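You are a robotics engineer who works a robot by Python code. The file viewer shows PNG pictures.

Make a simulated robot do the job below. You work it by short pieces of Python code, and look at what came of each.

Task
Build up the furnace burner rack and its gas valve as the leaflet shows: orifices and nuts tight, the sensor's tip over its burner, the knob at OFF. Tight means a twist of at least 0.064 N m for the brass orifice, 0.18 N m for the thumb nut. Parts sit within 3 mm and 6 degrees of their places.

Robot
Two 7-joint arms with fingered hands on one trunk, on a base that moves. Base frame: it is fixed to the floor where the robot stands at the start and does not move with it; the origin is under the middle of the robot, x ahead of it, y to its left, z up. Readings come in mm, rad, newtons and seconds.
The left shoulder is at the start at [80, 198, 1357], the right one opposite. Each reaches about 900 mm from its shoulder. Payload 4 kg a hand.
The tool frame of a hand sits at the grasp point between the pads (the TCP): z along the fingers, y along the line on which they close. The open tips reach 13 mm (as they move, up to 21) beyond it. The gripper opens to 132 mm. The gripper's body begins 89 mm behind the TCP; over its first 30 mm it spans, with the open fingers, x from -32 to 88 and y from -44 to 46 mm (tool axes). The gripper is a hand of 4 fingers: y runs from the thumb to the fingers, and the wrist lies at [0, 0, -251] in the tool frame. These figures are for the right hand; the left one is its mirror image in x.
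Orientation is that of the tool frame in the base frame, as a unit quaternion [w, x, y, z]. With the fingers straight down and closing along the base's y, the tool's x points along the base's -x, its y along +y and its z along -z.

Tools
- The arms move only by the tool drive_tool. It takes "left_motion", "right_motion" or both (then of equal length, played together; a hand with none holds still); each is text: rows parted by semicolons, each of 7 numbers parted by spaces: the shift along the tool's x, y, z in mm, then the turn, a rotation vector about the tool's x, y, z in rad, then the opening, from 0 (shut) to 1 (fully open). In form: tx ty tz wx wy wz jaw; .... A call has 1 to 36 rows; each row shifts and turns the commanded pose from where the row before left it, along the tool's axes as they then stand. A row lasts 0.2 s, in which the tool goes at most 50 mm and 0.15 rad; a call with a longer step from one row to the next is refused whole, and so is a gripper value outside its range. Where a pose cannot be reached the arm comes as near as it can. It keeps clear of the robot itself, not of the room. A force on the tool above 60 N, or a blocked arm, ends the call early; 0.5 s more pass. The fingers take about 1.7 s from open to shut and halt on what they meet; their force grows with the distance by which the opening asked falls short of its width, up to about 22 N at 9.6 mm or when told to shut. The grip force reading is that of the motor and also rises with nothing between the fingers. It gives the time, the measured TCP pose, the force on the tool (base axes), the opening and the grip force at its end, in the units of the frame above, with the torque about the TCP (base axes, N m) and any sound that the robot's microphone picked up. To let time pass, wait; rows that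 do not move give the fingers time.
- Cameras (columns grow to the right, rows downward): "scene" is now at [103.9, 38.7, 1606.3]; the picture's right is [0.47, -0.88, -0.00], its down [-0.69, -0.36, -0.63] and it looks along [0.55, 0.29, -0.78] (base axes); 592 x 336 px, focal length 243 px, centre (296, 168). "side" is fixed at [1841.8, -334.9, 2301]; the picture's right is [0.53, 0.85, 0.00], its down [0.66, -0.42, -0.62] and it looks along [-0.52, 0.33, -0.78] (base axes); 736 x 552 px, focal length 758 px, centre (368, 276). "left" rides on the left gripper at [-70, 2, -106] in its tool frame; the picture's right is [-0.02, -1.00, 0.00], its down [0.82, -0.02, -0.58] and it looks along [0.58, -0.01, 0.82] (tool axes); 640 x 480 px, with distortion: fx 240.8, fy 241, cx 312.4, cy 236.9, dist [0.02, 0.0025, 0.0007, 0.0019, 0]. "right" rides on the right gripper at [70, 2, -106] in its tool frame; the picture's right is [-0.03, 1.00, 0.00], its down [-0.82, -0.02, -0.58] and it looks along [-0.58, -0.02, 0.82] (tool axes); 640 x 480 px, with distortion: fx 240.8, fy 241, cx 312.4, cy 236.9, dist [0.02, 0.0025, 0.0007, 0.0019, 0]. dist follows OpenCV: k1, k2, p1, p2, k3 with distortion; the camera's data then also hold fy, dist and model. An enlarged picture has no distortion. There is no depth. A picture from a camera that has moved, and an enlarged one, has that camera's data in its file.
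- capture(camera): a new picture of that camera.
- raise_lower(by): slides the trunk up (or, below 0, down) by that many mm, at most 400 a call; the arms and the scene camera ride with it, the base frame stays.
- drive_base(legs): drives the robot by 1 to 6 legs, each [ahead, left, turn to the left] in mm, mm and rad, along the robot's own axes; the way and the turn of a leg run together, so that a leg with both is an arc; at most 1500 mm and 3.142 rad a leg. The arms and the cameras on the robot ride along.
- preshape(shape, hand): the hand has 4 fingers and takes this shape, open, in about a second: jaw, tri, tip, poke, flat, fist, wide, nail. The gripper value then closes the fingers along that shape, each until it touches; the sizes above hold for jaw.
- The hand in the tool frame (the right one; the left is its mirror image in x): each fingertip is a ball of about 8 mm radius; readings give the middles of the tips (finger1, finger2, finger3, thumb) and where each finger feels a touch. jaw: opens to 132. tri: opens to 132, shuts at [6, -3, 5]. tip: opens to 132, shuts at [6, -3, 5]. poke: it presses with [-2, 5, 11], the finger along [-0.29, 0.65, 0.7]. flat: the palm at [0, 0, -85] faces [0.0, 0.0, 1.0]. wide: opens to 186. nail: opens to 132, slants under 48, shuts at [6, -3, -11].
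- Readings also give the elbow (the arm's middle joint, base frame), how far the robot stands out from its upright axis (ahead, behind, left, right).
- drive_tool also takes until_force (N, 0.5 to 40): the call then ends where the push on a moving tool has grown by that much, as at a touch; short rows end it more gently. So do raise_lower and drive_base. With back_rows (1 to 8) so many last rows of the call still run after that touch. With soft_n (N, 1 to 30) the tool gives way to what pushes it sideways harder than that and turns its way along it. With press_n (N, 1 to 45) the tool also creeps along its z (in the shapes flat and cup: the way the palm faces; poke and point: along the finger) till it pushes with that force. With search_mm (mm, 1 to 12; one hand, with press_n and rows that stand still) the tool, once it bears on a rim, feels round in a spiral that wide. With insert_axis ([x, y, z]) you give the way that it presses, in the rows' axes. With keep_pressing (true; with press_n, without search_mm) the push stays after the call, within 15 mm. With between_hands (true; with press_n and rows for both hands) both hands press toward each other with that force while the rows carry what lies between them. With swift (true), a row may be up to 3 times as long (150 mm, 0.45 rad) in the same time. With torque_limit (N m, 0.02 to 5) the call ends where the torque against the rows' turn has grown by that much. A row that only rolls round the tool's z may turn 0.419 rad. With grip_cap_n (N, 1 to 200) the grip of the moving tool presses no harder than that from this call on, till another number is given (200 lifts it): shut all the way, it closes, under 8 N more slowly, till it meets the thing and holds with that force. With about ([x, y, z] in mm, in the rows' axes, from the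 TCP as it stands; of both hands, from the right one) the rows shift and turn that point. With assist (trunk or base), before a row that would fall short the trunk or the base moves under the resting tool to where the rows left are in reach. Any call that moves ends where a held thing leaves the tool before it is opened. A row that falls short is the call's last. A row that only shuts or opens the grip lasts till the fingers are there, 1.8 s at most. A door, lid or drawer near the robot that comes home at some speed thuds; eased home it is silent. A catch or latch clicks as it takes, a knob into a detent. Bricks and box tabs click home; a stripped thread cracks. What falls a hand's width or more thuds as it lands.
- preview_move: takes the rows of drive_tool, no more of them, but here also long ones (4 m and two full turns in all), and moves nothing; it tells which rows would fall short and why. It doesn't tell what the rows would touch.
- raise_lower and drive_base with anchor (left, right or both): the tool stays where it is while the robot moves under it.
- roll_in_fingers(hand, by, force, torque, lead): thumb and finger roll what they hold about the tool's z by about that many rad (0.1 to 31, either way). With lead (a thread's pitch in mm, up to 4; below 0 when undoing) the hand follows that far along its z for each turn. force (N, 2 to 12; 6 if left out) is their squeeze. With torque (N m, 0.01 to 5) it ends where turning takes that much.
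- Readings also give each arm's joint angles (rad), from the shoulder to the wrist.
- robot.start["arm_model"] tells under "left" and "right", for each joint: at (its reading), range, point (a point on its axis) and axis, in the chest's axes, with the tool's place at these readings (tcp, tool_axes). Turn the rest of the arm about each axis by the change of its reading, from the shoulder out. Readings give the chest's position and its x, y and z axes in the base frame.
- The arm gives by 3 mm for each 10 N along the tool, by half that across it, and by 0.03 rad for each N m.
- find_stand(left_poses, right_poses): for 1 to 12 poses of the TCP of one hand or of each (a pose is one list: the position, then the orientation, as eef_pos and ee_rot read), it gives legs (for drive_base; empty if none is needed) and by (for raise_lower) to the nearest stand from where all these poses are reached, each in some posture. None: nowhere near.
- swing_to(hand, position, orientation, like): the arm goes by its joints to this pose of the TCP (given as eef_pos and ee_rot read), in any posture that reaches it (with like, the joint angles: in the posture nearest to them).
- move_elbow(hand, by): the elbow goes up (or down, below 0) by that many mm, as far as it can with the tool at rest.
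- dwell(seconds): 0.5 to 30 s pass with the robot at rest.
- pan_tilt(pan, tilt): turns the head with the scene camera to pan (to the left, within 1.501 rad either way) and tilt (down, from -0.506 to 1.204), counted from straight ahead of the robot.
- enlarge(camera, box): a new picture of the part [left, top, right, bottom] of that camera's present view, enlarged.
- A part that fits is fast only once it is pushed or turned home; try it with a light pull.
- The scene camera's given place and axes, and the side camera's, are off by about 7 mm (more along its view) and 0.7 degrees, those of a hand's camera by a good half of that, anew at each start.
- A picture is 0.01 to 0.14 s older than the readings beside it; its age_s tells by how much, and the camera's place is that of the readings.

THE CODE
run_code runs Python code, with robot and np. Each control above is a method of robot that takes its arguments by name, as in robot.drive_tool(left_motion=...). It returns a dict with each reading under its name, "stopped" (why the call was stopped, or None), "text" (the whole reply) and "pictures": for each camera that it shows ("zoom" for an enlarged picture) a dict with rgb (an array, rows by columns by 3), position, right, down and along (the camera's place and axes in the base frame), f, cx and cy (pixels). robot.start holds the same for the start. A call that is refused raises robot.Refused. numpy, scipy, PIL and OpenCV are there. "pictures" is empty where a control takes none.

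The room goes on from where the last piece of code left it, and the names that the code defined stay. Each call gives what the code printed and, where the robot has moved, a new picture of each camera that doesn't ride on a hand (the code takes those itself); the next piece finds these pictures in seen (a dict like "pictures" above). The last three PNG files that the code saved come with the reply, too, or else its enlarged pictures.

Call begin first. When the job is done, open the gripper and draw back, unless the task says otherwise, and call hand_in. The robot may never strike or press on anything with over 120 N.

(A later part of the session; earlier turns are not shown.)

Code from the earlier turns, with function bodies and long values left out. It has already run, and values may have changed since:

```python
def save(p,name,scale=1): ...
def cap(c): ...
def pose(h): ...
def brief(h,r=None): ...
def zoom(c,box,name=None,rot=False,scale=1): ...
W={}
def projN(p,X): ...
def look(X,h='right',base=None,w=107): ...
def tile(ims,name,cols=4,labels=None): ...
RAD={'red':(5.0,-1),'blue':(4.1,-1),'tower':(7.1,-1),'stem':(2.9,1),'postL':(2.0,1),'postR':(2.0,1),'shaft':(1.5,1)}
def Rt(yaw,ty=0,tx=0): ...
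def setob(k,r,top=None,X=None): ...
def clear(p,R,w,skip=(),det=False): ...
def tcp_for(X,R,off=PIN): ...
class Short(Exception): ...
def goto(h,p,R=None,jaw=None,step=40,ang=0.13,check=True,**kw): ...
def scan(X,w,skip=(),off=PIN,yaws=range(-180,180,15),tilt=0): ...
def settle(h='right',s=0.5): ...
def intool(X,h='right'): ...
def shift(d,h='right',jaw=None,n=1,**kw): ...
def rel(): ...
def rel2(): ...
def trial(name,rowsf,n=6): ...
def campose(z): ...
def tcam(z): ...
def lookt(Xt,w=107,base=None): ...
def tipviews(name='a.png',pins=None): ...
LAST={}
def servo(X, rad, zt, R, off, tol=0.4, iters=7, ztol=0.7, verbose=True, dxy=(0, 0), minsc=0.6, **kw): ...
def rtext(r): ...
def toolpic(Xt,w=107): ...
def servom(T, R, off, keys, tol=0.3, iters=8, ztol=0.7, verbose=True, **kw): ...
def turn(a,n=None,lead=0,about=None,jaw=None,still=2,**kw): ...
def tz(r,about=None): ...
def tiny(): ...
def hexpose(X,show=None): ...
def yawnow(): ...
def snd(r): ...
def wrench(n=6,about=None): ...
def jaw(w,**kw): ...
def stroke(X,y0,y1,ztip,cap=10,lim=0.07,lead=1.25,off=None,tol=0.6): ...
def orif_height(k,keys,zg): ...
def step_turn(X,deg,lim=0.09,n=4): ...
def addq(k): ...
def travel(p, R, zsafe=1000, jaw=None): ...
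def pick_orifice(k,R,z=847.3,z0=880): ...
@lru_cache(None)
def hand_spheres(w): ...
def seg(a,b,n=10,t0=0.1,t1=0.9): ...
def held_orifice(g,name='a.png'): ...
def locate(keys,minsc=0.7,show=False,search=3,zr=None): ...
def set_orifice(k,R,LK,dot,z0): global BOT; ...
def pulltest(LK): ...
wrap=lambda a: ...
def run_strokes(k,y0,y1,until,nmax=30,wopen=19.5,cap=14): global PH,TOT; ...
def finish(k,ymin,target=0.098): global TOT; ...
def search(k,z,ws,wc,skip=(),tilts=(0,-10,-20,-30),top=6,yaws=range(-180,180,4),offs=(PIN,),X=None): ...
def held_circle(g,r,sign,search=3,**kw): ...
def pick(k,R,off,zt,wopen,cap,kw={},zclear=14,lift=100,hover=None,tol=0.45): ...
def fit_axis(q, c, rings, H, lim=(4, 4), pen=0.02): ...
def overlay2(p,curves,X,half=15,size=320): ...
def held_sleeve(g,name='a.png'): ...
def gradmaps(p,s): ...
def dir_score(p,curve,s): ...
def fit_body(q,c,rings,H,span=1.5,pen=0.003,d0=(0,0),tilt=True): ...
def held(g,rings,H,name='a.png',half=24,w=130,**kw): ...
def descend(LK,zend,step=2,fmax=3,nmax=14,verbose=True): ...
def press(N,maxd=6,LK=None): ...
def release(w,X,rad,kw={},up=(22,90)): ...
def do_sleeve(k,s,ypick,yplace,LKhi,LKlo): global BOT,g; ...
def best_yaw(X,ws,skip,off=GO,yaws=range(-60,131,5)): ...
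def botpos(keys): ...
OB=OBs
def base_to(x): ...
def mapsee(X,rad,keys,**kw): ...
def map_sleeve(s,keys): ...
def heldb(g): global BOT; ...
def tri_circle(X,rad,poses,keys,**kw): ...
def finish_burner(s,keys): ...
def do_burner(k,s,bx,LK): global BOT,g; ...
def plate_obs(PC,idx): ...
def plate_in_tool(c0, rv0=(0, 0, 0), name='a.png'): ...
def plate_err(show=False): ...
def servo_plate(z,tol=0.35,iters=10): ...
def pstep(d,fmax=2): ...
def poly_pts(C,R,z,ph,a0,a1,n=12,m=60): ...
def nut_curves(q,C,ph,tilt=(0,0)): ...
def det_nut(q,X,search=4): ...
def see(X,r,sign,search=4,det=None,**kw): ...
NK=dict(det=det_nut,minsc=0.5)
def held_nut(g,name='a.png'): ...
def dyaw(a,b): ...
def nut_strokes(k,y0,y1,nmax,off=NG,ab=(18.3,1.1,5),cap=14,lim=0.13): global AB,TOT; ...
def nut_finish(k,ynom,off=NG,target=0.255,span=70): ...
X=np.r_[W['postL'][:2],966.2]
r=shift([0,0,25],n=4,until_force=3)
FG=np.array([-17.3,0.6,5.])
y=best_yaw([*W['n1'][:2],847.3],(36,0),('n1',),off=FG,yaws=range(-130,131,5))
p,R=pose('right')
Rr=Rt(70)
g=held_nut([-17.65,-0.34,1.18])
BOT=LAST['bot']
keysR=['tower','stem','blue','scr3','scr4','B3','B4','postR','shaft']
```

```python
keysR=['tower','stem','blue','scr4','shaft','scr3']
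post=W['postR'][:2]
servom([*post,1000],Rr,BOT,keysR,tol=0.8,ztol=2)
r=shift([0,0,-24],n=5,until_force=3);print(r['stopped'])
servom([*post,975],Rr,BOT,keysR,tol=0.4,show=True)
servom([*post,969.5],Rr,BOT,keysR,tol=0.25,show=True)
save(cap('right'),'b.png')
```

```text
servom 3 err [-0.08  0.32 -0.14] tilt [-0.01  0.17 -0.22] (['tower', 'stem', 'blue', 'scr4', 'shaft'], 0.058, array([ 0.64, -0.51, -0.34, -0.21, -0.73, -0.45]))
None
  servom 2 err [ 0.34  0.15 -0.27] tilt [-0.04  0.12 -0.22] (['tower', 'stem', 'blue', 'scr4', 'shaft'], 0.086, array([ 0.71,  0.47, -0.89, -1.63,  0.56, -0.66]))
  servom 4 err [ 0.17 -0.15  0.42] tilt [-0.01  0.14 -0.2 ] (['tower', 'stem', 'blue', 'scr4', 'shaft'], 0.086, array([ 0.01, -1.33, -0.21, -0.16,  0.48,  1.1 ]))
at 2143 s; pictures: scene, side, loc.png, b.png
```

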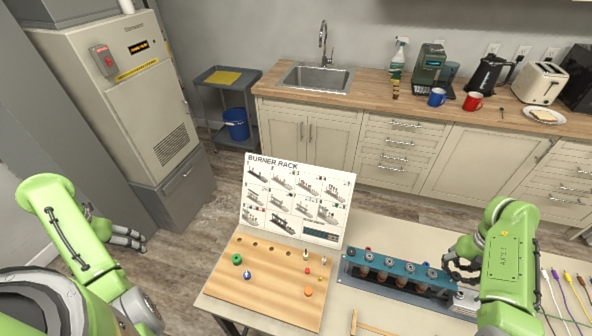

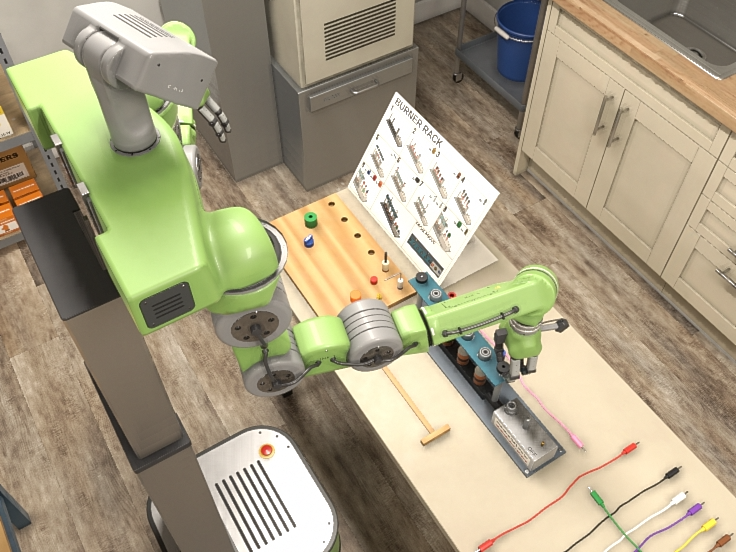

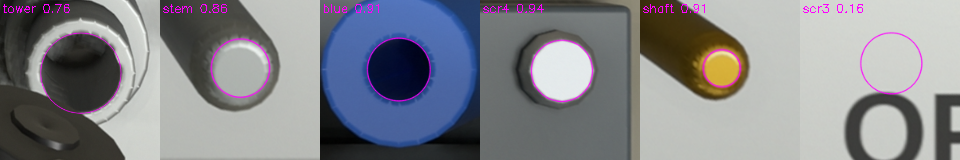

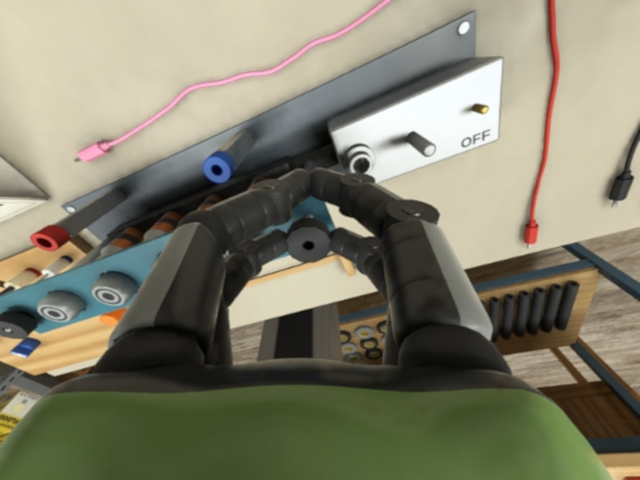

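```python
keysR=['tower','stem','blue','scr4','shaft','red']
print(botpos(keysR),LAST['loc'])
z,F=descend(keysR,950,step=1.5,fmax=3)
print(botpos(keysR),LAST['loc']);g=held_nut([-17.65,-0.34,1.18])
```

```text
[1310.44  321.98  969.07] (['tower', 'stem', 'blue', 'scr4', 'shaft', 'red'], 0.078, array([ 0.01, -1.32, -0.23, -0.23,  0.41,  1.06]))
968.7 [0.2, -0.2, 0.2] | 965.6 [-0.1, 0.2, -0.3] | 964.7 [-0.3, -0.2, 0.2] | 963.7 [0.1, -0.1, -0.2] | 961.8 [-0.0, 0.1, 0.2] | 960.7 [0.4, 0.2, -0.2] | 958.2 [0.2, 0.2, 0.1] | 957.3 [0.2, -0.1, -0.6] | 954.6 [0.4, -0.4, -1.0] | 954.2 [0.2, -0.6, 0.9] | 954.9 [0.6, -0.9, 3.0]
[1310.37  321.9   954.69] (['stem', 'blue', 'scr4', 'shaft', 'red'], 0.08, array([-0.33,  0.09,  0.53, -0.05,  0.14,  1.03]))
nut top [-18.47  -0.19   1.18] tilt offset 0.7 ph 12 sc 1.66
at 2155 s; pictures: scene, side, a.png
```

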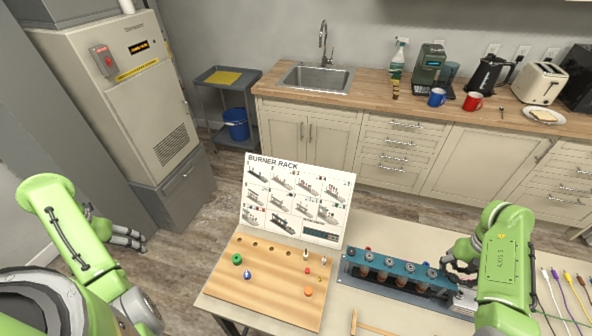

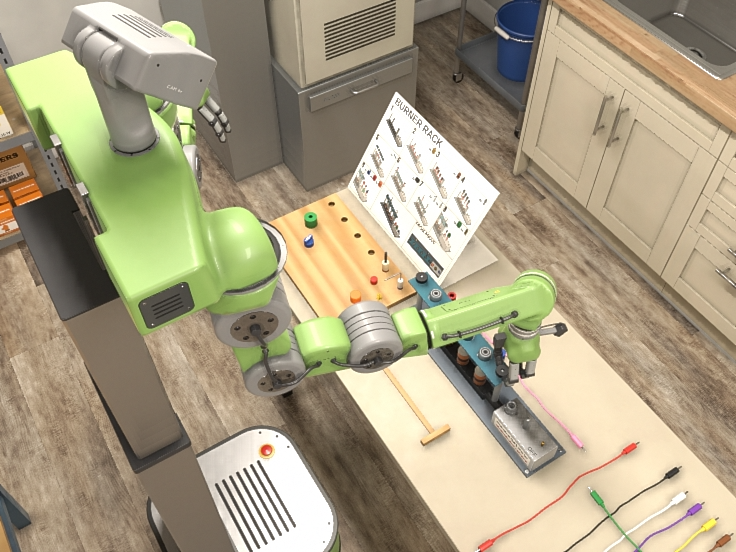

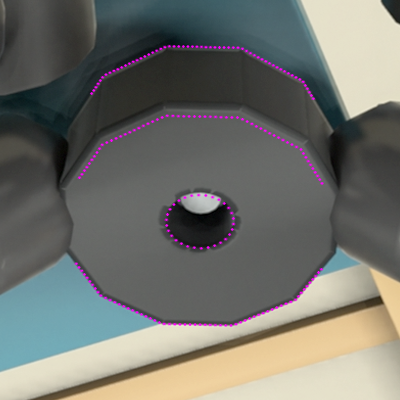

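```python
AB=[-18.2,-0.3,5]
for i in range(2):
    r=turn(np.radians(60),lead=1.0,torque_limit=.15);print(r['stopped'],snd(r),yawnow(),wrench(3))
TOT=120
keysR=['tower','stem','blue','scr4','shaft','red','scr3']
print(botpos(keysR),LAST['loc'])
ok,up=pulltest(keysR);print(ok,up)
shift([0,0,-1.5]);print(settle()['right_mean force'])
g=held_nut([-18,-0.34,1.18])
```

```text
None [] 9.870168295702625 (array([-0.42, -2.43,  3.39]), 0.017439256919680075)
None [] -49.798761647969116 (array([-0.63, -1.91,  2.13]), 0.02905245375826398)
[1311.03  322.3   954.16] (['tower', 'stem', 'shaft'], 0.078, array([ 0.56, -0.16,  0.81, -0.67, -1.23,  0.39]))
pull 2.4 [-1.98, -2.14, -1.92] [1311.07  321.96  955.3 ]
True 2.4
[-1.66, -2.29, 0.79]
nut top [-18.37   0.39   1.18] tilt offset 0.7 ph 14 sc 1.56
at 2167 s; pictures: scene, side, a.png
```

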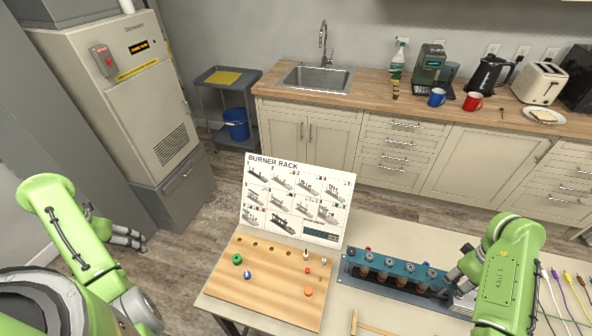

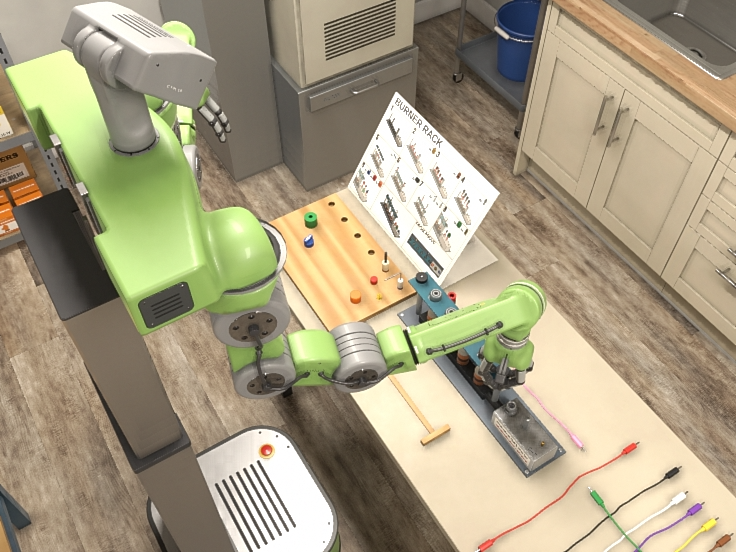

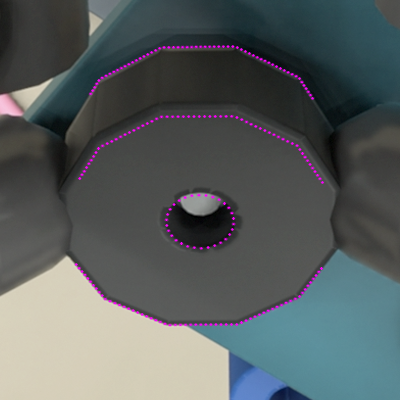

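```python
scan(np.array([*post,963.3]),35,('postR','postRb'),off=np.array(FG),yaws=range(-90,91,15))
nut_strokes('postR',70,-70,4,off=np.array(FG),ab=(-18.1,0,5))
```

```text
t0 x-17 -90:3 -75:5 -60:10 -45:18 -30:26 -15:32 0:37 15:32 30:26 45:19 60:12 75:7 90:5
TOT 260 yaw -70 slip 2 [0.28, -0.33, -1.44] [-1.16  2.14 -0.22] T 0.017  []
TOT 400 yaw -70 slip -3 [-0.93, 0.24, -1.42] [ 0.4  -0.05 -1.54] T 0.023  []
TOT 540 yaw -70 slip 6 [-0.98, -1.94, -2.02] [-0.78  2.04 -2.02] T 0.023  []
TOT 679 yaw -70 slip -0 [-0.35, -0.09, -1.3] [ 0.18  2.44 -1.82] T 0.035  []
at 2245 s; pictures: scene, side, a.png
```

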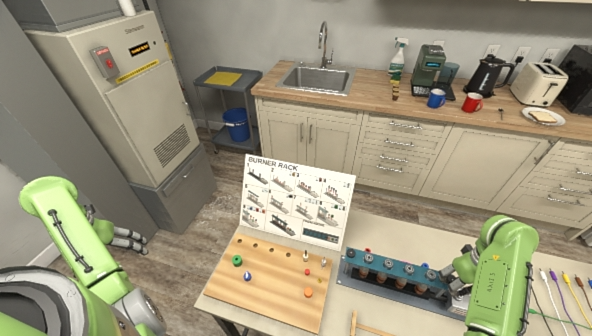

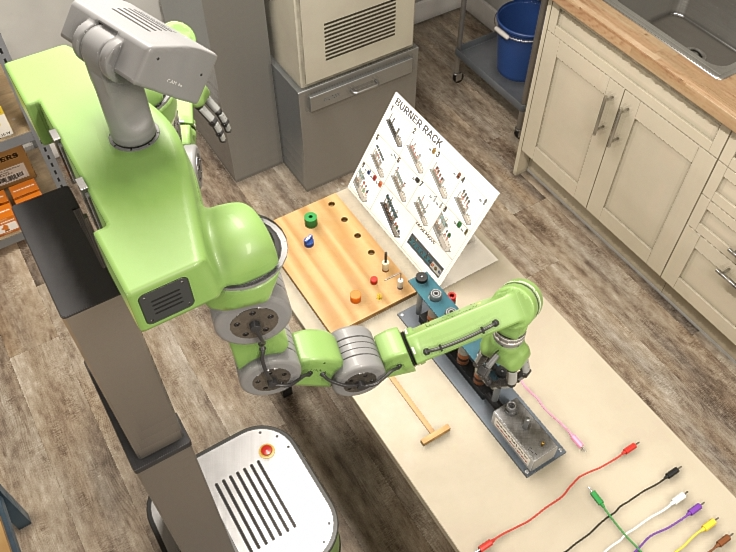

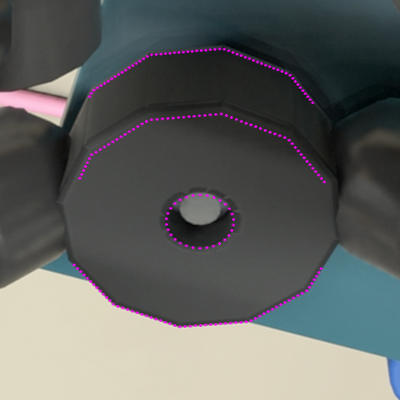

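```python
nut_strokes('postR',70,-70,7,off=np.array(FG),ab=(-18.1,0,5))
```

```text
TOT 819 yaw -70 slip 5 [-0.77, -2.32, -1.33] [-1.94  4.31 -3.14] T 0.020  []
TOT 960 yaw -70 slip 2 [0.18, -0.72, -1.0] [-1.37  2.58 -1.99] T 0.032  []
TOT 1100 yaw -70 slip 3 [-0.8, -1.58, -1.93] [-1.42  4.99 -3.22] T 0.030  []
TOT 1240 yaw -71 slip 3 [-0.48, -0.14, -1.54] [-0.92  3.22 -1.51] T 0.020  []
TOT 1380 yaw -70 slip -1 [-0.87, -0.36, -1.35] [-0.54  5.52 -2.74] T 0.025  []
TOT 1510 yaw -60 slip 9 [-0.64, -2.43, -2.0] [-0.47 -0.15 -0.62] T 0.035 STOP []
at 2389 s; pictures: scene, side, a.png
```

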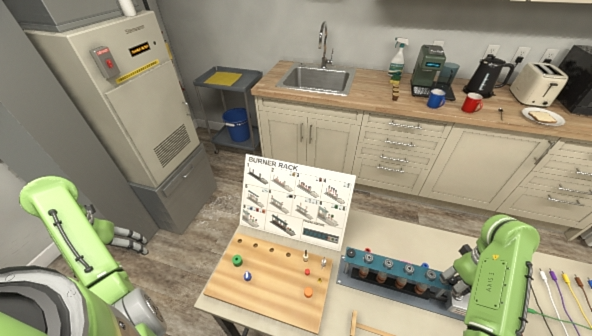

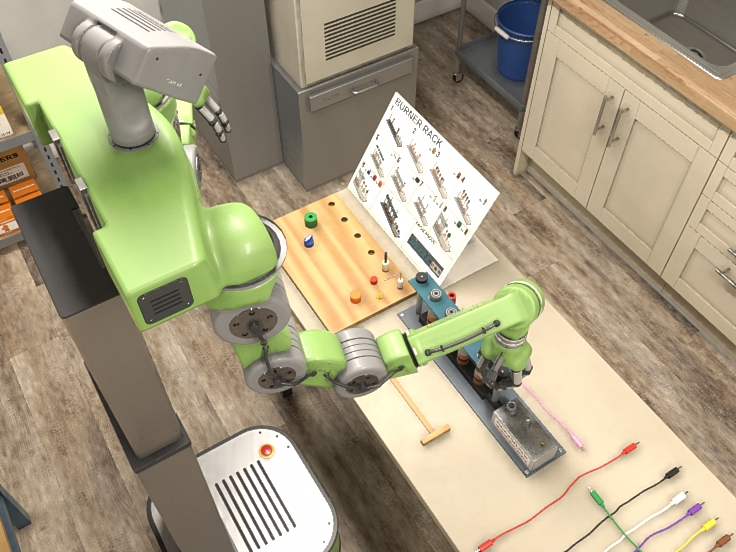

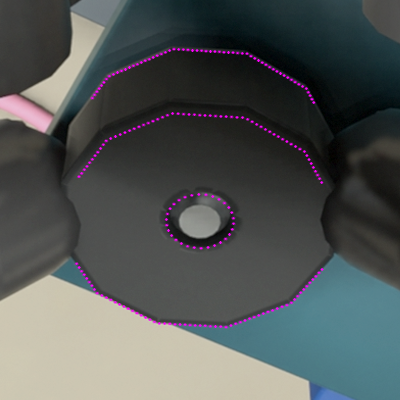

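```python
T=nut_finish('postR',30,off=np.array(FG))
```

```text
servo 6 err [-0.23  0.33 -0.66] tilt [ 0.06 -0.03  0.1 ] C [1309.56  321.14  966.2 ] sc 1.46
ph 9.85878866697712 y0 24.899640322210416
(array([-0.2 , -0.54, -1.48]), -0.004773668689553576)
  yaw 18.1 ph 6.7 [ 0.07  0.48 -0.97] T 0.144 4.3  []
  yaw 11.3 ph 0.3 [-0.09  1.69 -0.88] T 0.150 4.3  []
  yaw 4.8 ph 24.6 [-1.65 -0.99 -1.51] T 0.165 4.3  []
  yaw -1.3 ph 19.1 [0.23 0.91 0.68] T 0.181 4.3  []
  yaw -6.0 ph 14.7 [-0.41  1.37 -1.22] T 0.196 4.3  []
  yaw -10.2 ph 11.3 [-0.28  0.61 -1.35] T 0.198 4.3  []
  yaw -14.1 ph 7.8 [-0.15  1.23  0.7 ] T 0.217 4.3  []
  yaw -17.0 ph 5.0 [-0.46  1.7  -1.04] T 0.231 4.3  []
  yaw -19.8 ph 2.2 [-1.8   1.16  1.11] T 0.227 4.3  []
  yaw -22.1 ph 0.4 [-0.46  1.84 -0.37] T 0.252 4.3  []
  yaw -24.6 ph 27.9 [-1.56  1.97  0.58] T 0.237 4.3  []
  yaw -27.0 ph 25.9 [-1.43  1.83  0.54] T 0.232 4.3  []
  yaw -29.3 ph 23.5 [-1.53  2.6  -0.45] T 0.273 4.3  []
final 0.259 [-1.65  2.66 -0.57] [None, [-19.8, 12.6, 6.0], [-17.9, -14.5, 5.2], None]
at 2459 s; pictures: scene, side, a.png
```

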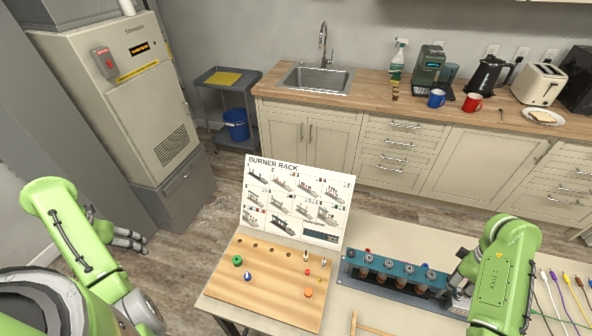

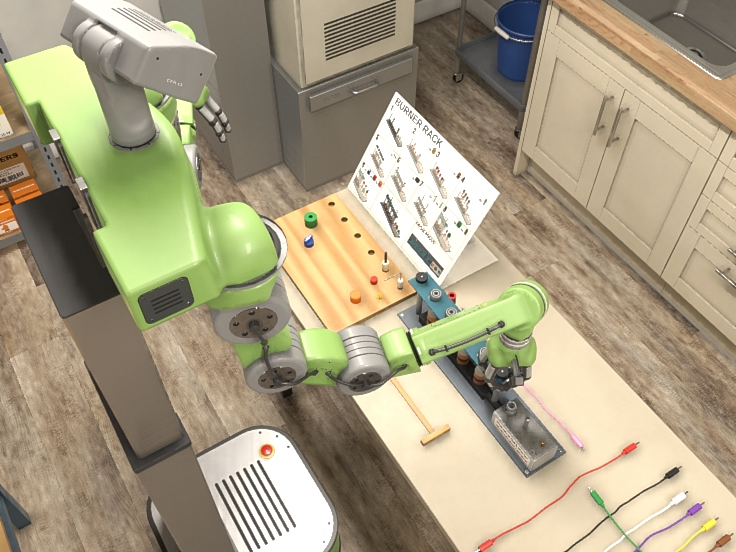

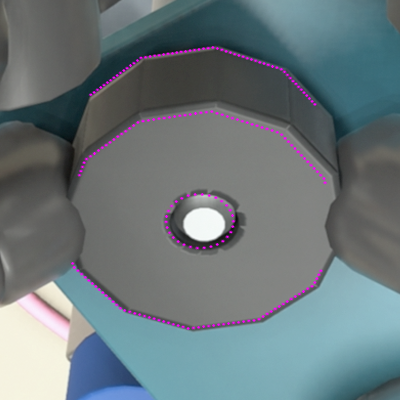

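```python
jaw(35);settle()
r=shift([0,0,25],n=5,until_force=3);print(r['stopped'])
shift([0,0,70],n=3)
OB['nutR']=(*post,14,966.3)
import os;print([f for f in os.listdir('.') if f.endswith('png')])
save(cap('right'),'b.png')
```

```text
None
['a.png', 'c.png', 'look1.png', 'look0.png', 'look2.png', 'loc.png', 'z.png', 'b.png']
at 2463 s; pictures: scene, side, b.png
```

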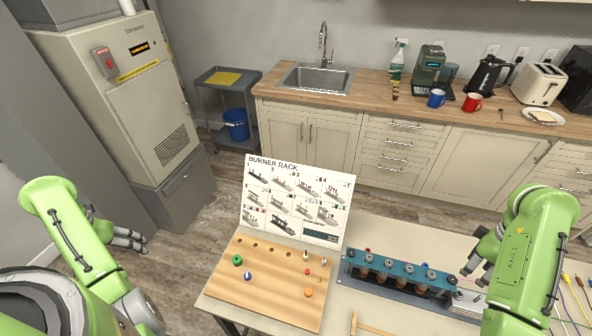

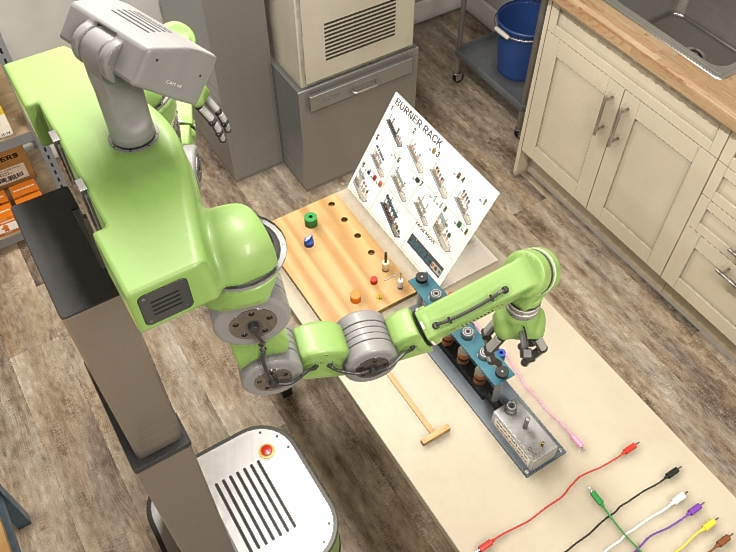

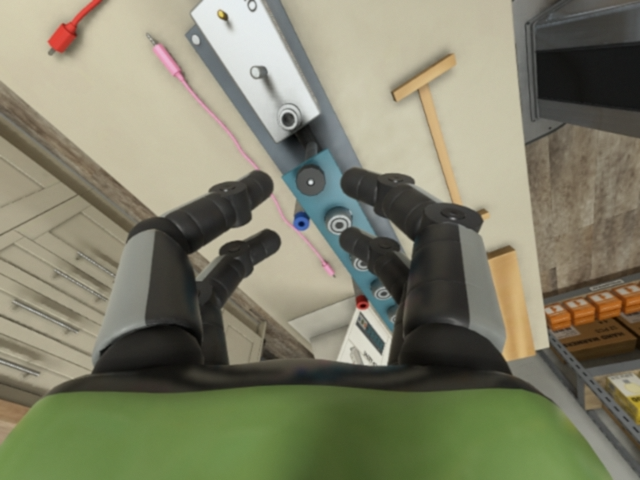

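```python
goto('right',[1150,230,1090],Rt(-60))
base_to(850)
R=Rt(-90,-45)
print(R[:,2])
R=R if R[1,2]>0 else Rt(-90,45)
goto('right',[800,300,1100],R,jaw=1.0);settle()
p=cap('right');save(p,'b.png')
```

```text
base [850.4, -220.7, 1.572] None
[-0.    0.71 -0.71]
at 2470 s; pictures: scene, side, b.png
```

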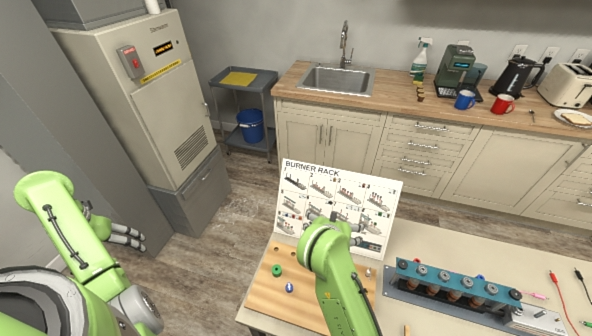

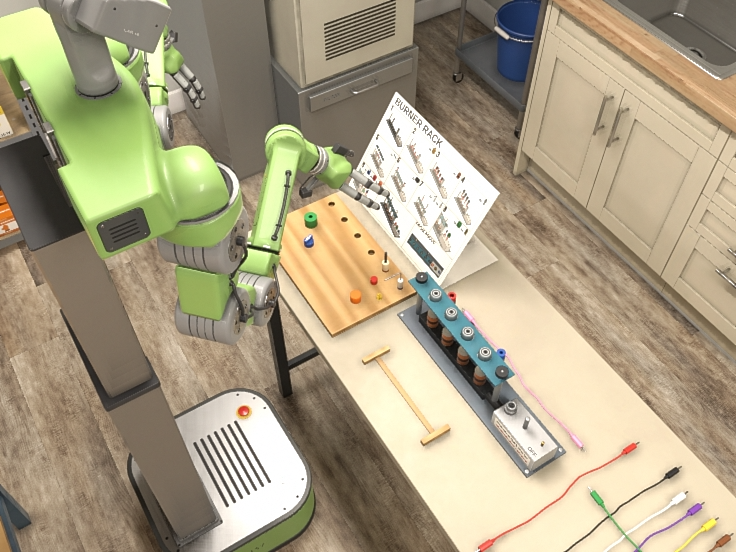

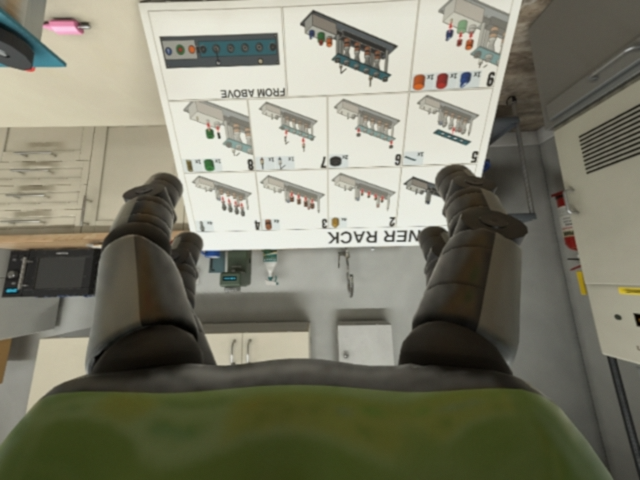

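```python
def zr(box):
    return np.ascontiguousarray(zoom('right',box)['rgb'][::-1,::-1])
a=zr([232,95,339,175]);b=zr([160,95,267,175]);c=zr([400,0,530,97]);d=zr([285,0,415,97])
tile([a,b],'a.png',2);tile([c,d],'b.png',2);tile([zr([152,5,292,110])],'c.png',1)
```

```text
at 2470 s; pictures: a.png, b.png, c.png
```

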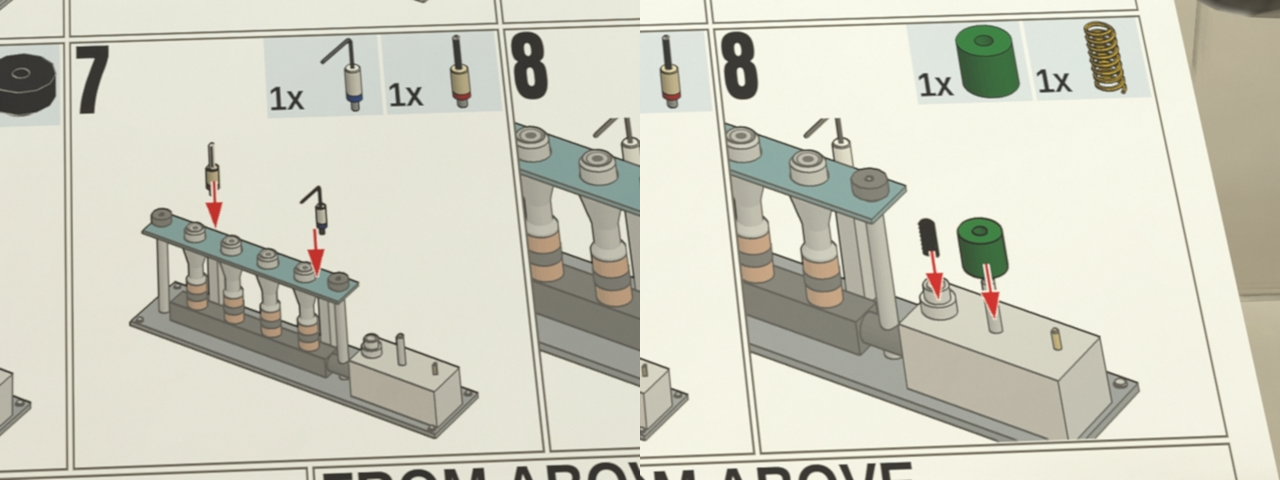

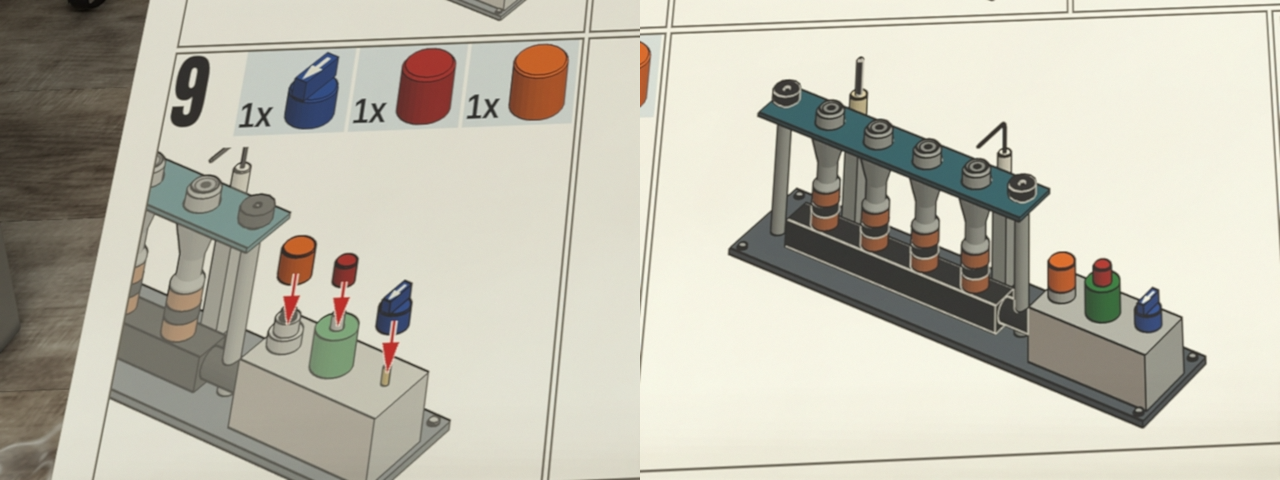

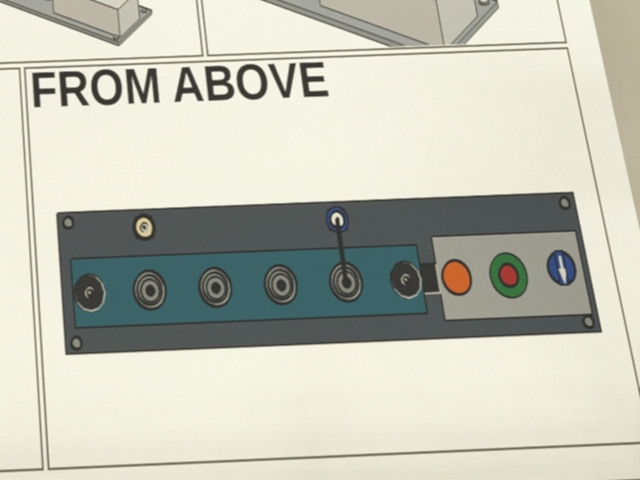

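```python
base_to(900)
GO=np.array([19,0.7,5.]);FG=np.array(FG)
W['ignb']=np.array([874.2,321.3,866.]);W['ign']=np.array([874.2,321.3,902.])
scan(np.array([874.2,321.3,860]),28,('ign','ignb'),off=GO,yaws=range(-150,-29,15))
R=Rt(-90)
goto('right',[850,250,1060],R,jaw=40/132)
goto('right',tcp_for([874.2,290,950],R,GO),R,step=25);settle()
save(cap('right'),'b.png')
z1=look(np.array([874.2,321.3,870]),w=107);z2=look(np.array([940.2,310,870]),w=120)
tile([np.ascontiguousarray(z['rgb'][::-1,::-1]) for z in(z1,z2)],'a.png',2)
```

```text
base [901.3, -222.7, 1.573] None
  t0 x19 -150:2 -135:-1 -120:2 -105:11 -90:9 -75:14 -60:25 -45:30 -30:24
at 2476 s; pictures: scene, side, b.png, a.png
```

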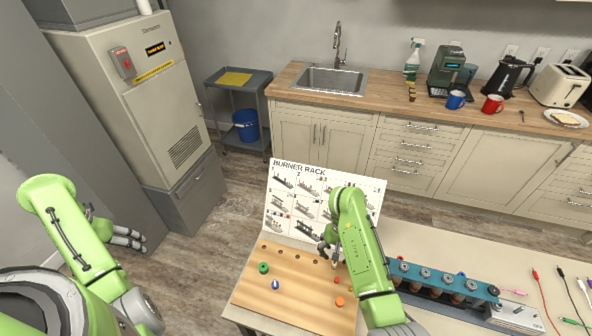

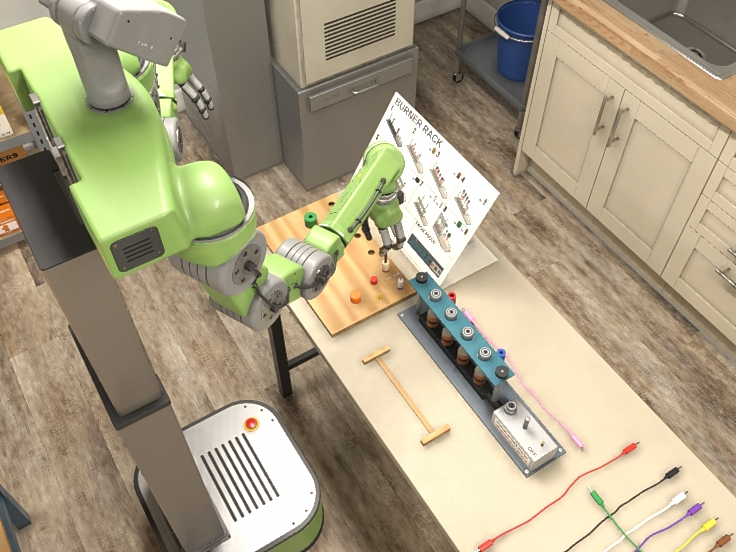

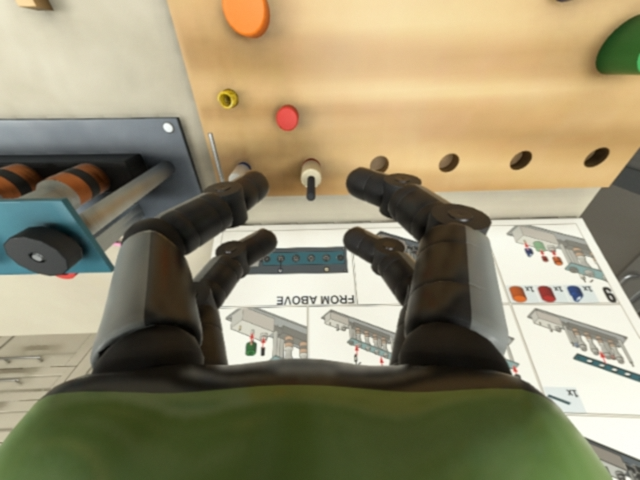

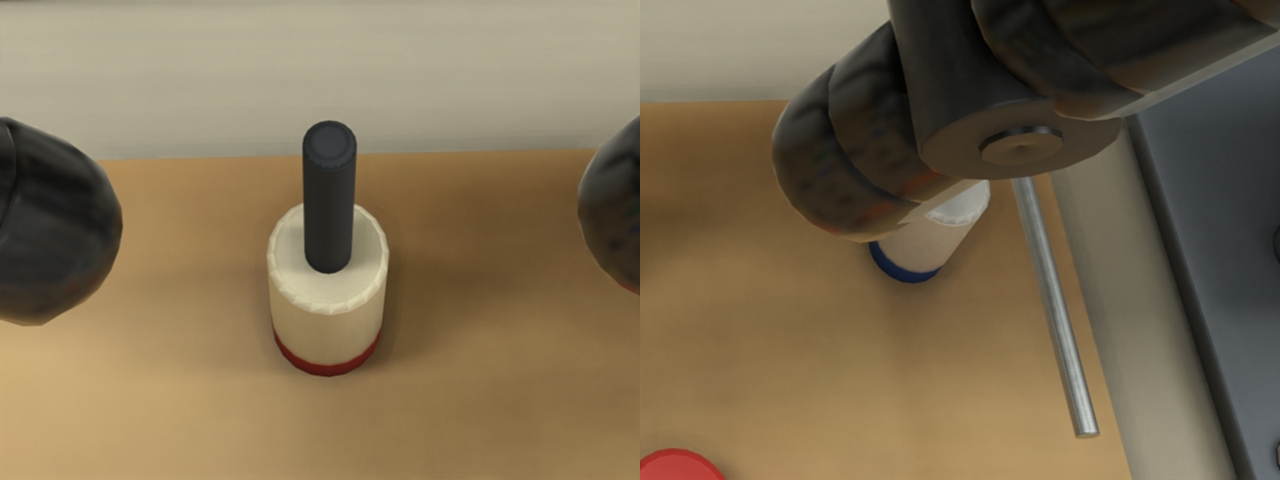

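```python
def ringpts(c,r,d,a0,a1,n=40):
    a=np.radians(np.linspace(a0,a1,n));return np.stack([r*np.cos(a),r*np.sin(a),np.full(n,-d)],1)+c
def camang(q,c): return np.degrees(np.arctan2(q['position'][1]-c[1],q['position'][0]-c[0]))
def rel_rings(rs,a): return [(r,d,(a+a0,a+a1),w) for r,d,(a0,a1),w in rs]
IGN=[(3.5,0,(-70,70),1),(9,0.8,(110,150),.5),(9,0.8,(-150,-110),.5),(9,25,(-65,65),1),(9,30,(-65,65),.7),(3.5,-35.3,(110,250),1)]
qs=[look(np.array([874.2,321.3,870]))]
R=Rt(-50);goto('right',tcp_for([885,300,935],R,GO),R);settle();qs.append(look(np.array([874.2,321.3,870])))
ims=[]
for q in qs:
    c=W['ignb'];t,b,cv,sc=fit_body(q,c,rel_rings(IGN,camang(q,c)),30,tilt=False);print(t,sc);ims.append(overlay2(q,cv,t,28,560))
tile(ims,'a.png',2)
```

```text
[875.49 321.34 866.  ] 5.442649909966708
[875.13 321.3  866.  ] 4.921343415923002
at 2478 s; pictures: scene, side, a.png
```

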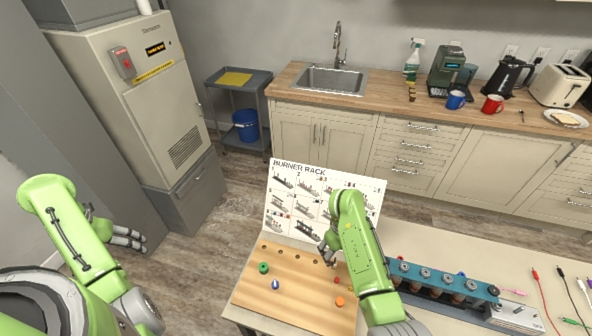

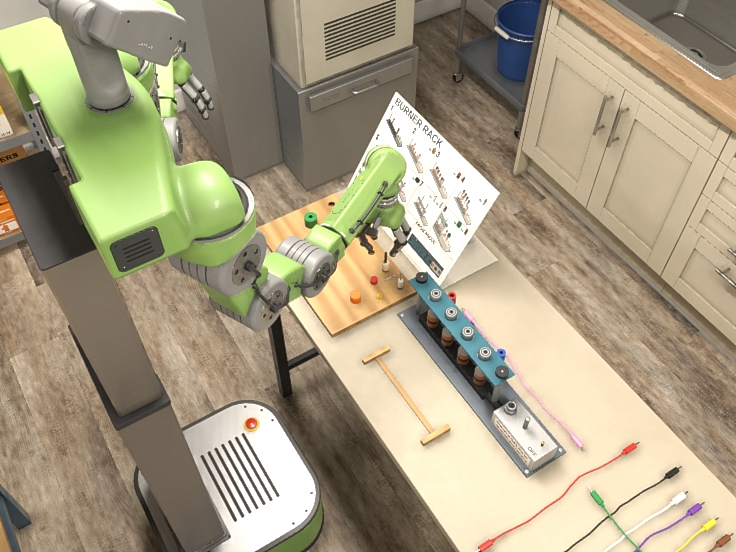

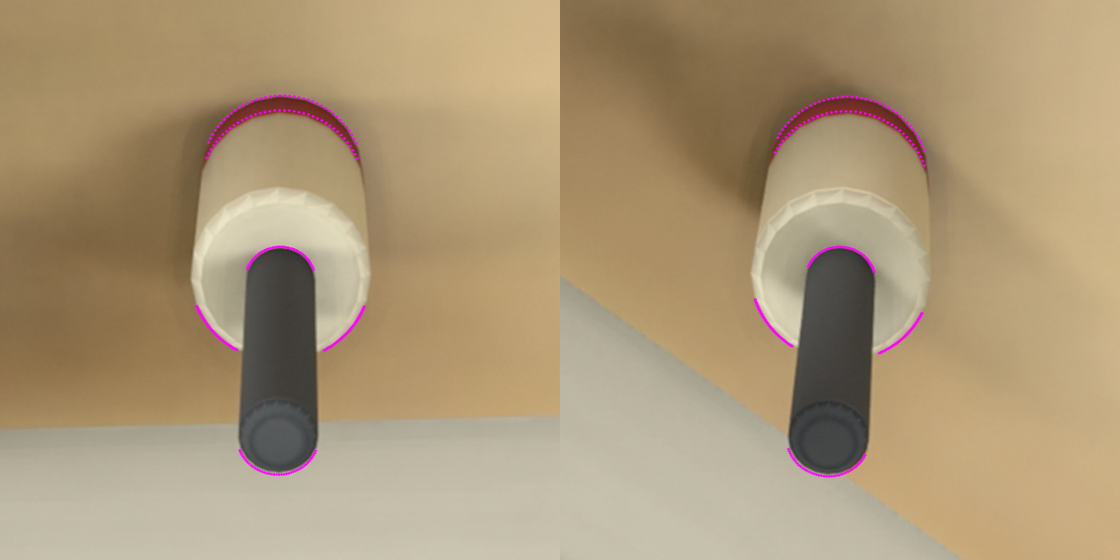

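```python
def mkdet(rs,H):
    def det(z,X,search):
        c=np.array(X,float);rr=rel_rings(rs,camang(z,c))
        t,b,cv,sc=fit_body(z,c,rr,H,tilt=False,span=2.0);LAST['ov']=lambda:overlay2(z,cv,t,28,480);return t,sc
    return det
det_ign=mkdet(IGN,30)
W['ignb']=np.array([875.2,321.3,866.]);RAD['ignb']=(0,0)
OB.pop('ign',None)
R=Rt(-60)
_travel=travel
def pick2(k,R,off,zt,wopen,cap,kw,zh,z1,tol=0.45):
    X=W[k];skw={a:b for a,b in kw.items() if a!='minsc'}
    print('clear',clear(tcp_for([*X[:2],zt],R,off),R,wopen,(k,k+'t',k+'s',k+'b'),True))
    goto('right',tcp_for([*X[:2],zh],R,off),R,jaw=wopen/132,step=25);settle()
    servo(X,RAD[k],zh,R,off,tol=1.0,ztol=2,verbose=False,**kw)
    r=shift([0,0,z1-zh],n=int(np.ceil((zh-z1)/10)),until_force=3)
    if r['stopped']: raise Short(r['stopped'])
    servo(X,RAD[k],z1,R,off,tol=0.7,verbose=False,**kw)
    r=shift([0,0,zt-z1],n=int(np.ceil((z1-zt)/5)),until_force=2.5)
    if r['stopped']: raise Short(r['stopped'])
    e=servo(X,RAD[k],zt,R,off,tol=tol,**kw)
    if np.hypot(*e[:2])>1.0: raise Short('not centred')
    if cap:
        jaw(0,grip_cap_n=cap);r=settle()
        C,p,R0,sc=see(X,*RAD[k],**skw);g=R0.T@(C-p);print('gripped',g,'sc %.2f'%sc,r.get('right_touch'),r['right_mean force'],r['right_grip_width'])
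        return g
g=pick2('ignb',R,GO,859,28,12,dict(det=det_ign,minsc=2),925,878)
tile([LAST['ov']()],'a.png');save(cap('right'),'b.png')
```

```text
clear (23.68287394936322, 'sensr')
  servo 0 err [-0.37 -0.05  0.02] tilt [-0.07 -0.04  0.3 ] C [874.54 321.35 866.  ] sc 3.45
gripped [18.62  0.08 -1.84] sc 3.78 [[18.1, 8.7, 5.4], None, None, [18.8, -9.1, 3.3]] [0.2, 0.11, -0.28] 10.7
at 2488 s; pictures: scene, side, a.png, b.png
```

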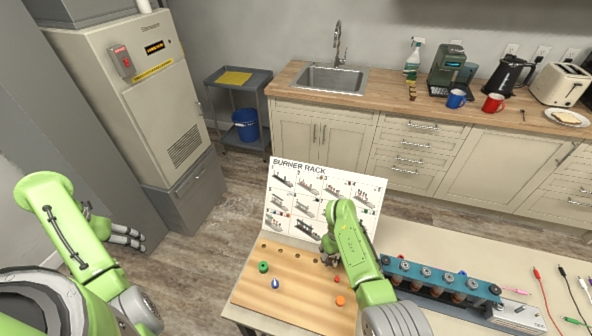

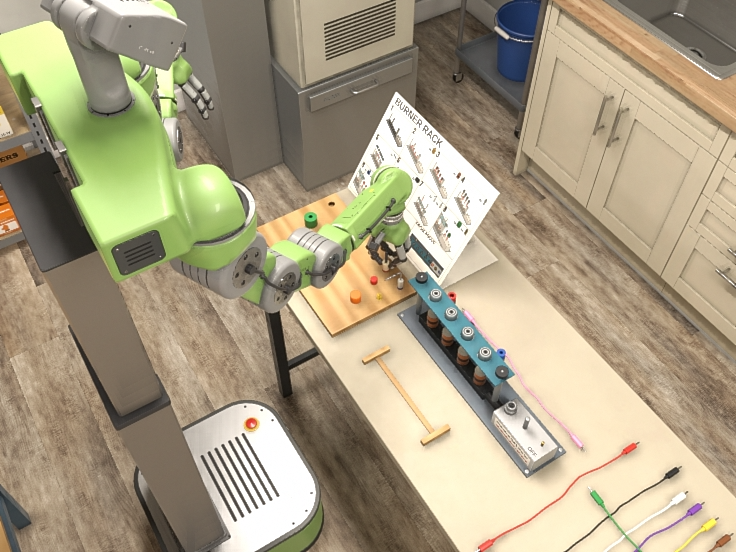

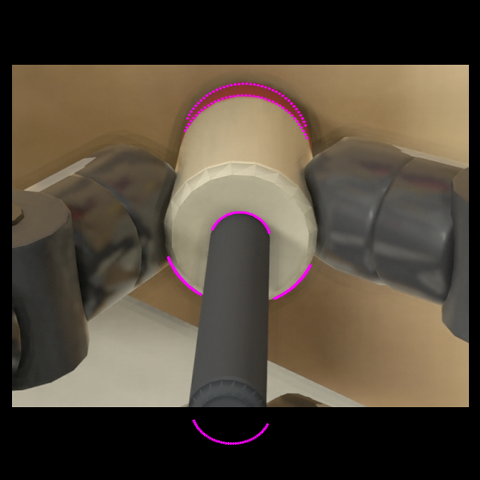

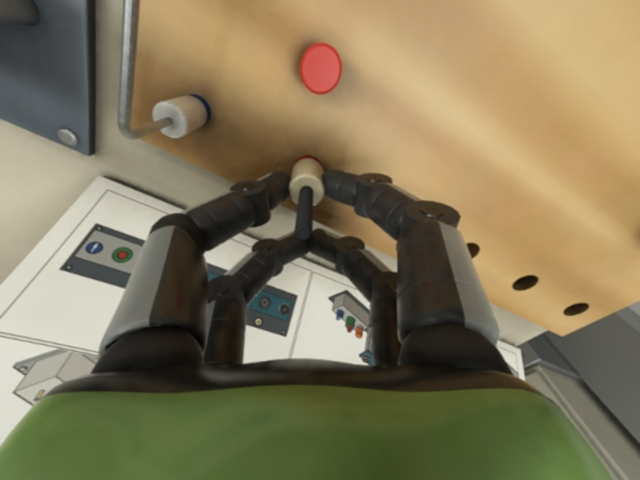

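```python
for i in range(4):
    r=shift([0,0,6],n=2,until_force=6);print(r['stopped'],settle()['right_mean force'],snd(r))
    if r['stopped']:break
if not r['stopped']:
    shift([0,0,30],n=3)
    OB.pop('ignb',None)
    IGNT=rel_rings(IGN,0)
    g=held(g,IGNT,30,half=34,w=150)
    s=seen['side'] if False else cap('side')
    p,R0=pose('right');u,v=projN(s,p+R0@(g+[0,0,20]))[0];zoom('side',[u-45,v-34,u+45,v+34],'b.png')
```

```text
None [0.2, 0.16, -0.35] []
None [0.14, 0.02, -0.45] []
None [-0.18, 0.18, -0.28] []
None [0.4, -0.21, -0.61] []
held top [18.74 -0.02 -1.84] bot [18.72  0.54 28.16] sc 4.50
at 2494 s; pictures: scene, side, a.png, b.png
```

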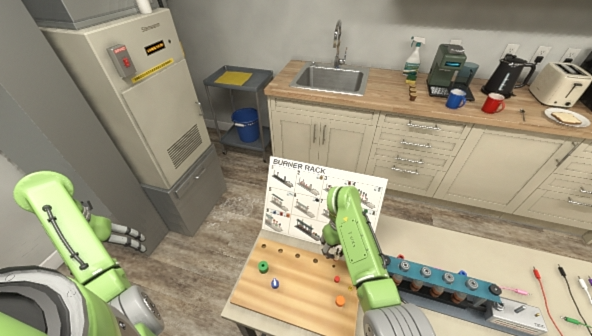

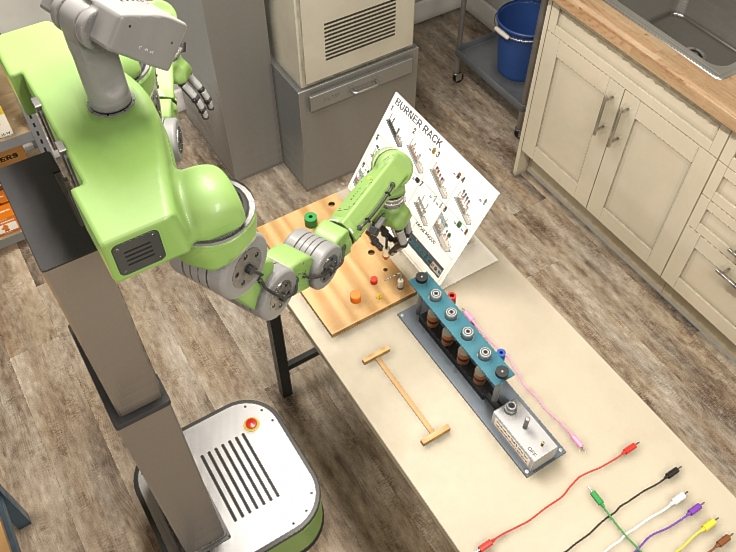

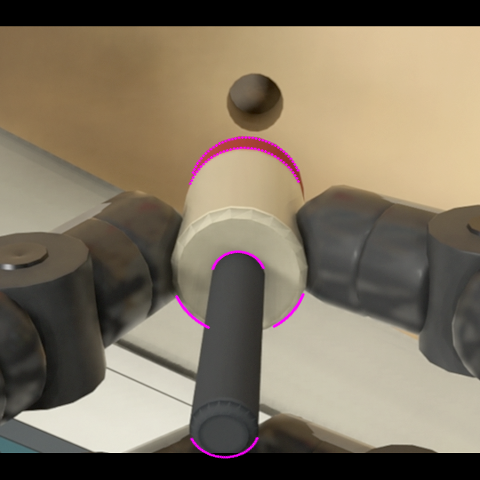

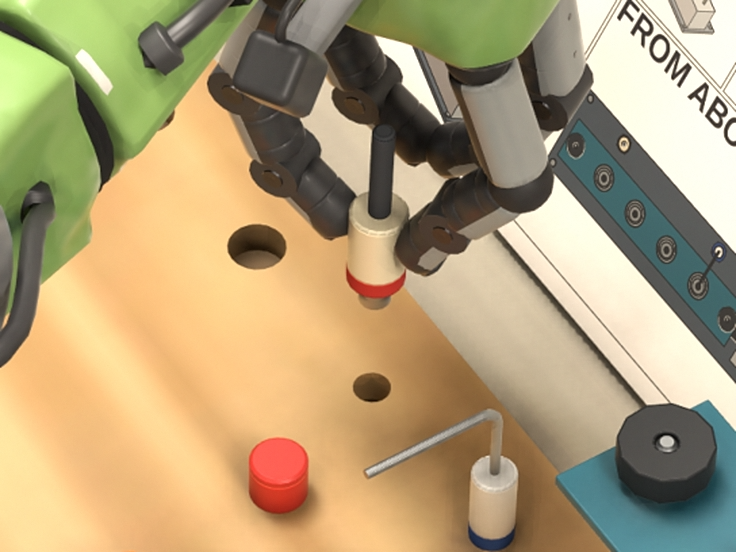

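```python
g=np.array([18.74,-0.02,-1.84]);b=LAST['bot'].copy();BOT=b+(b-g)/30*12;print(BOT)
p,R0=pose('right')
goto('right',[p[0],p[1]-15,1045],R0,step=30)
R=Rt(-90)
goto('right',[1075,330,1045],R)
goto('right',tcp_for([*W['red'][:2],990],R,BOT),R,step=25);settle()
save(cap('right'),'b.png')
keys=['red','scr2','scr1','blue','B1','B2','B3','postL']
print(locate(keys,show=True),LAST['loc'])
```

```text
[18.72  0.76 40.15]
(array([1078.01,  387.25, 1030.55]), array([[-0., -1., -0.],
       [-1.,  0., -0.],
       [ 0.,  0., -1.]])) (['red', 'scr2', 'blue', 'B1', 'B2', 'B3', 'postL'], 0.209, array([-0.06, -0.02, -0.12,  1.25,  2.43, -0.29]))
at 2499 s; pictures: scene, side, b.png, loc.png
```

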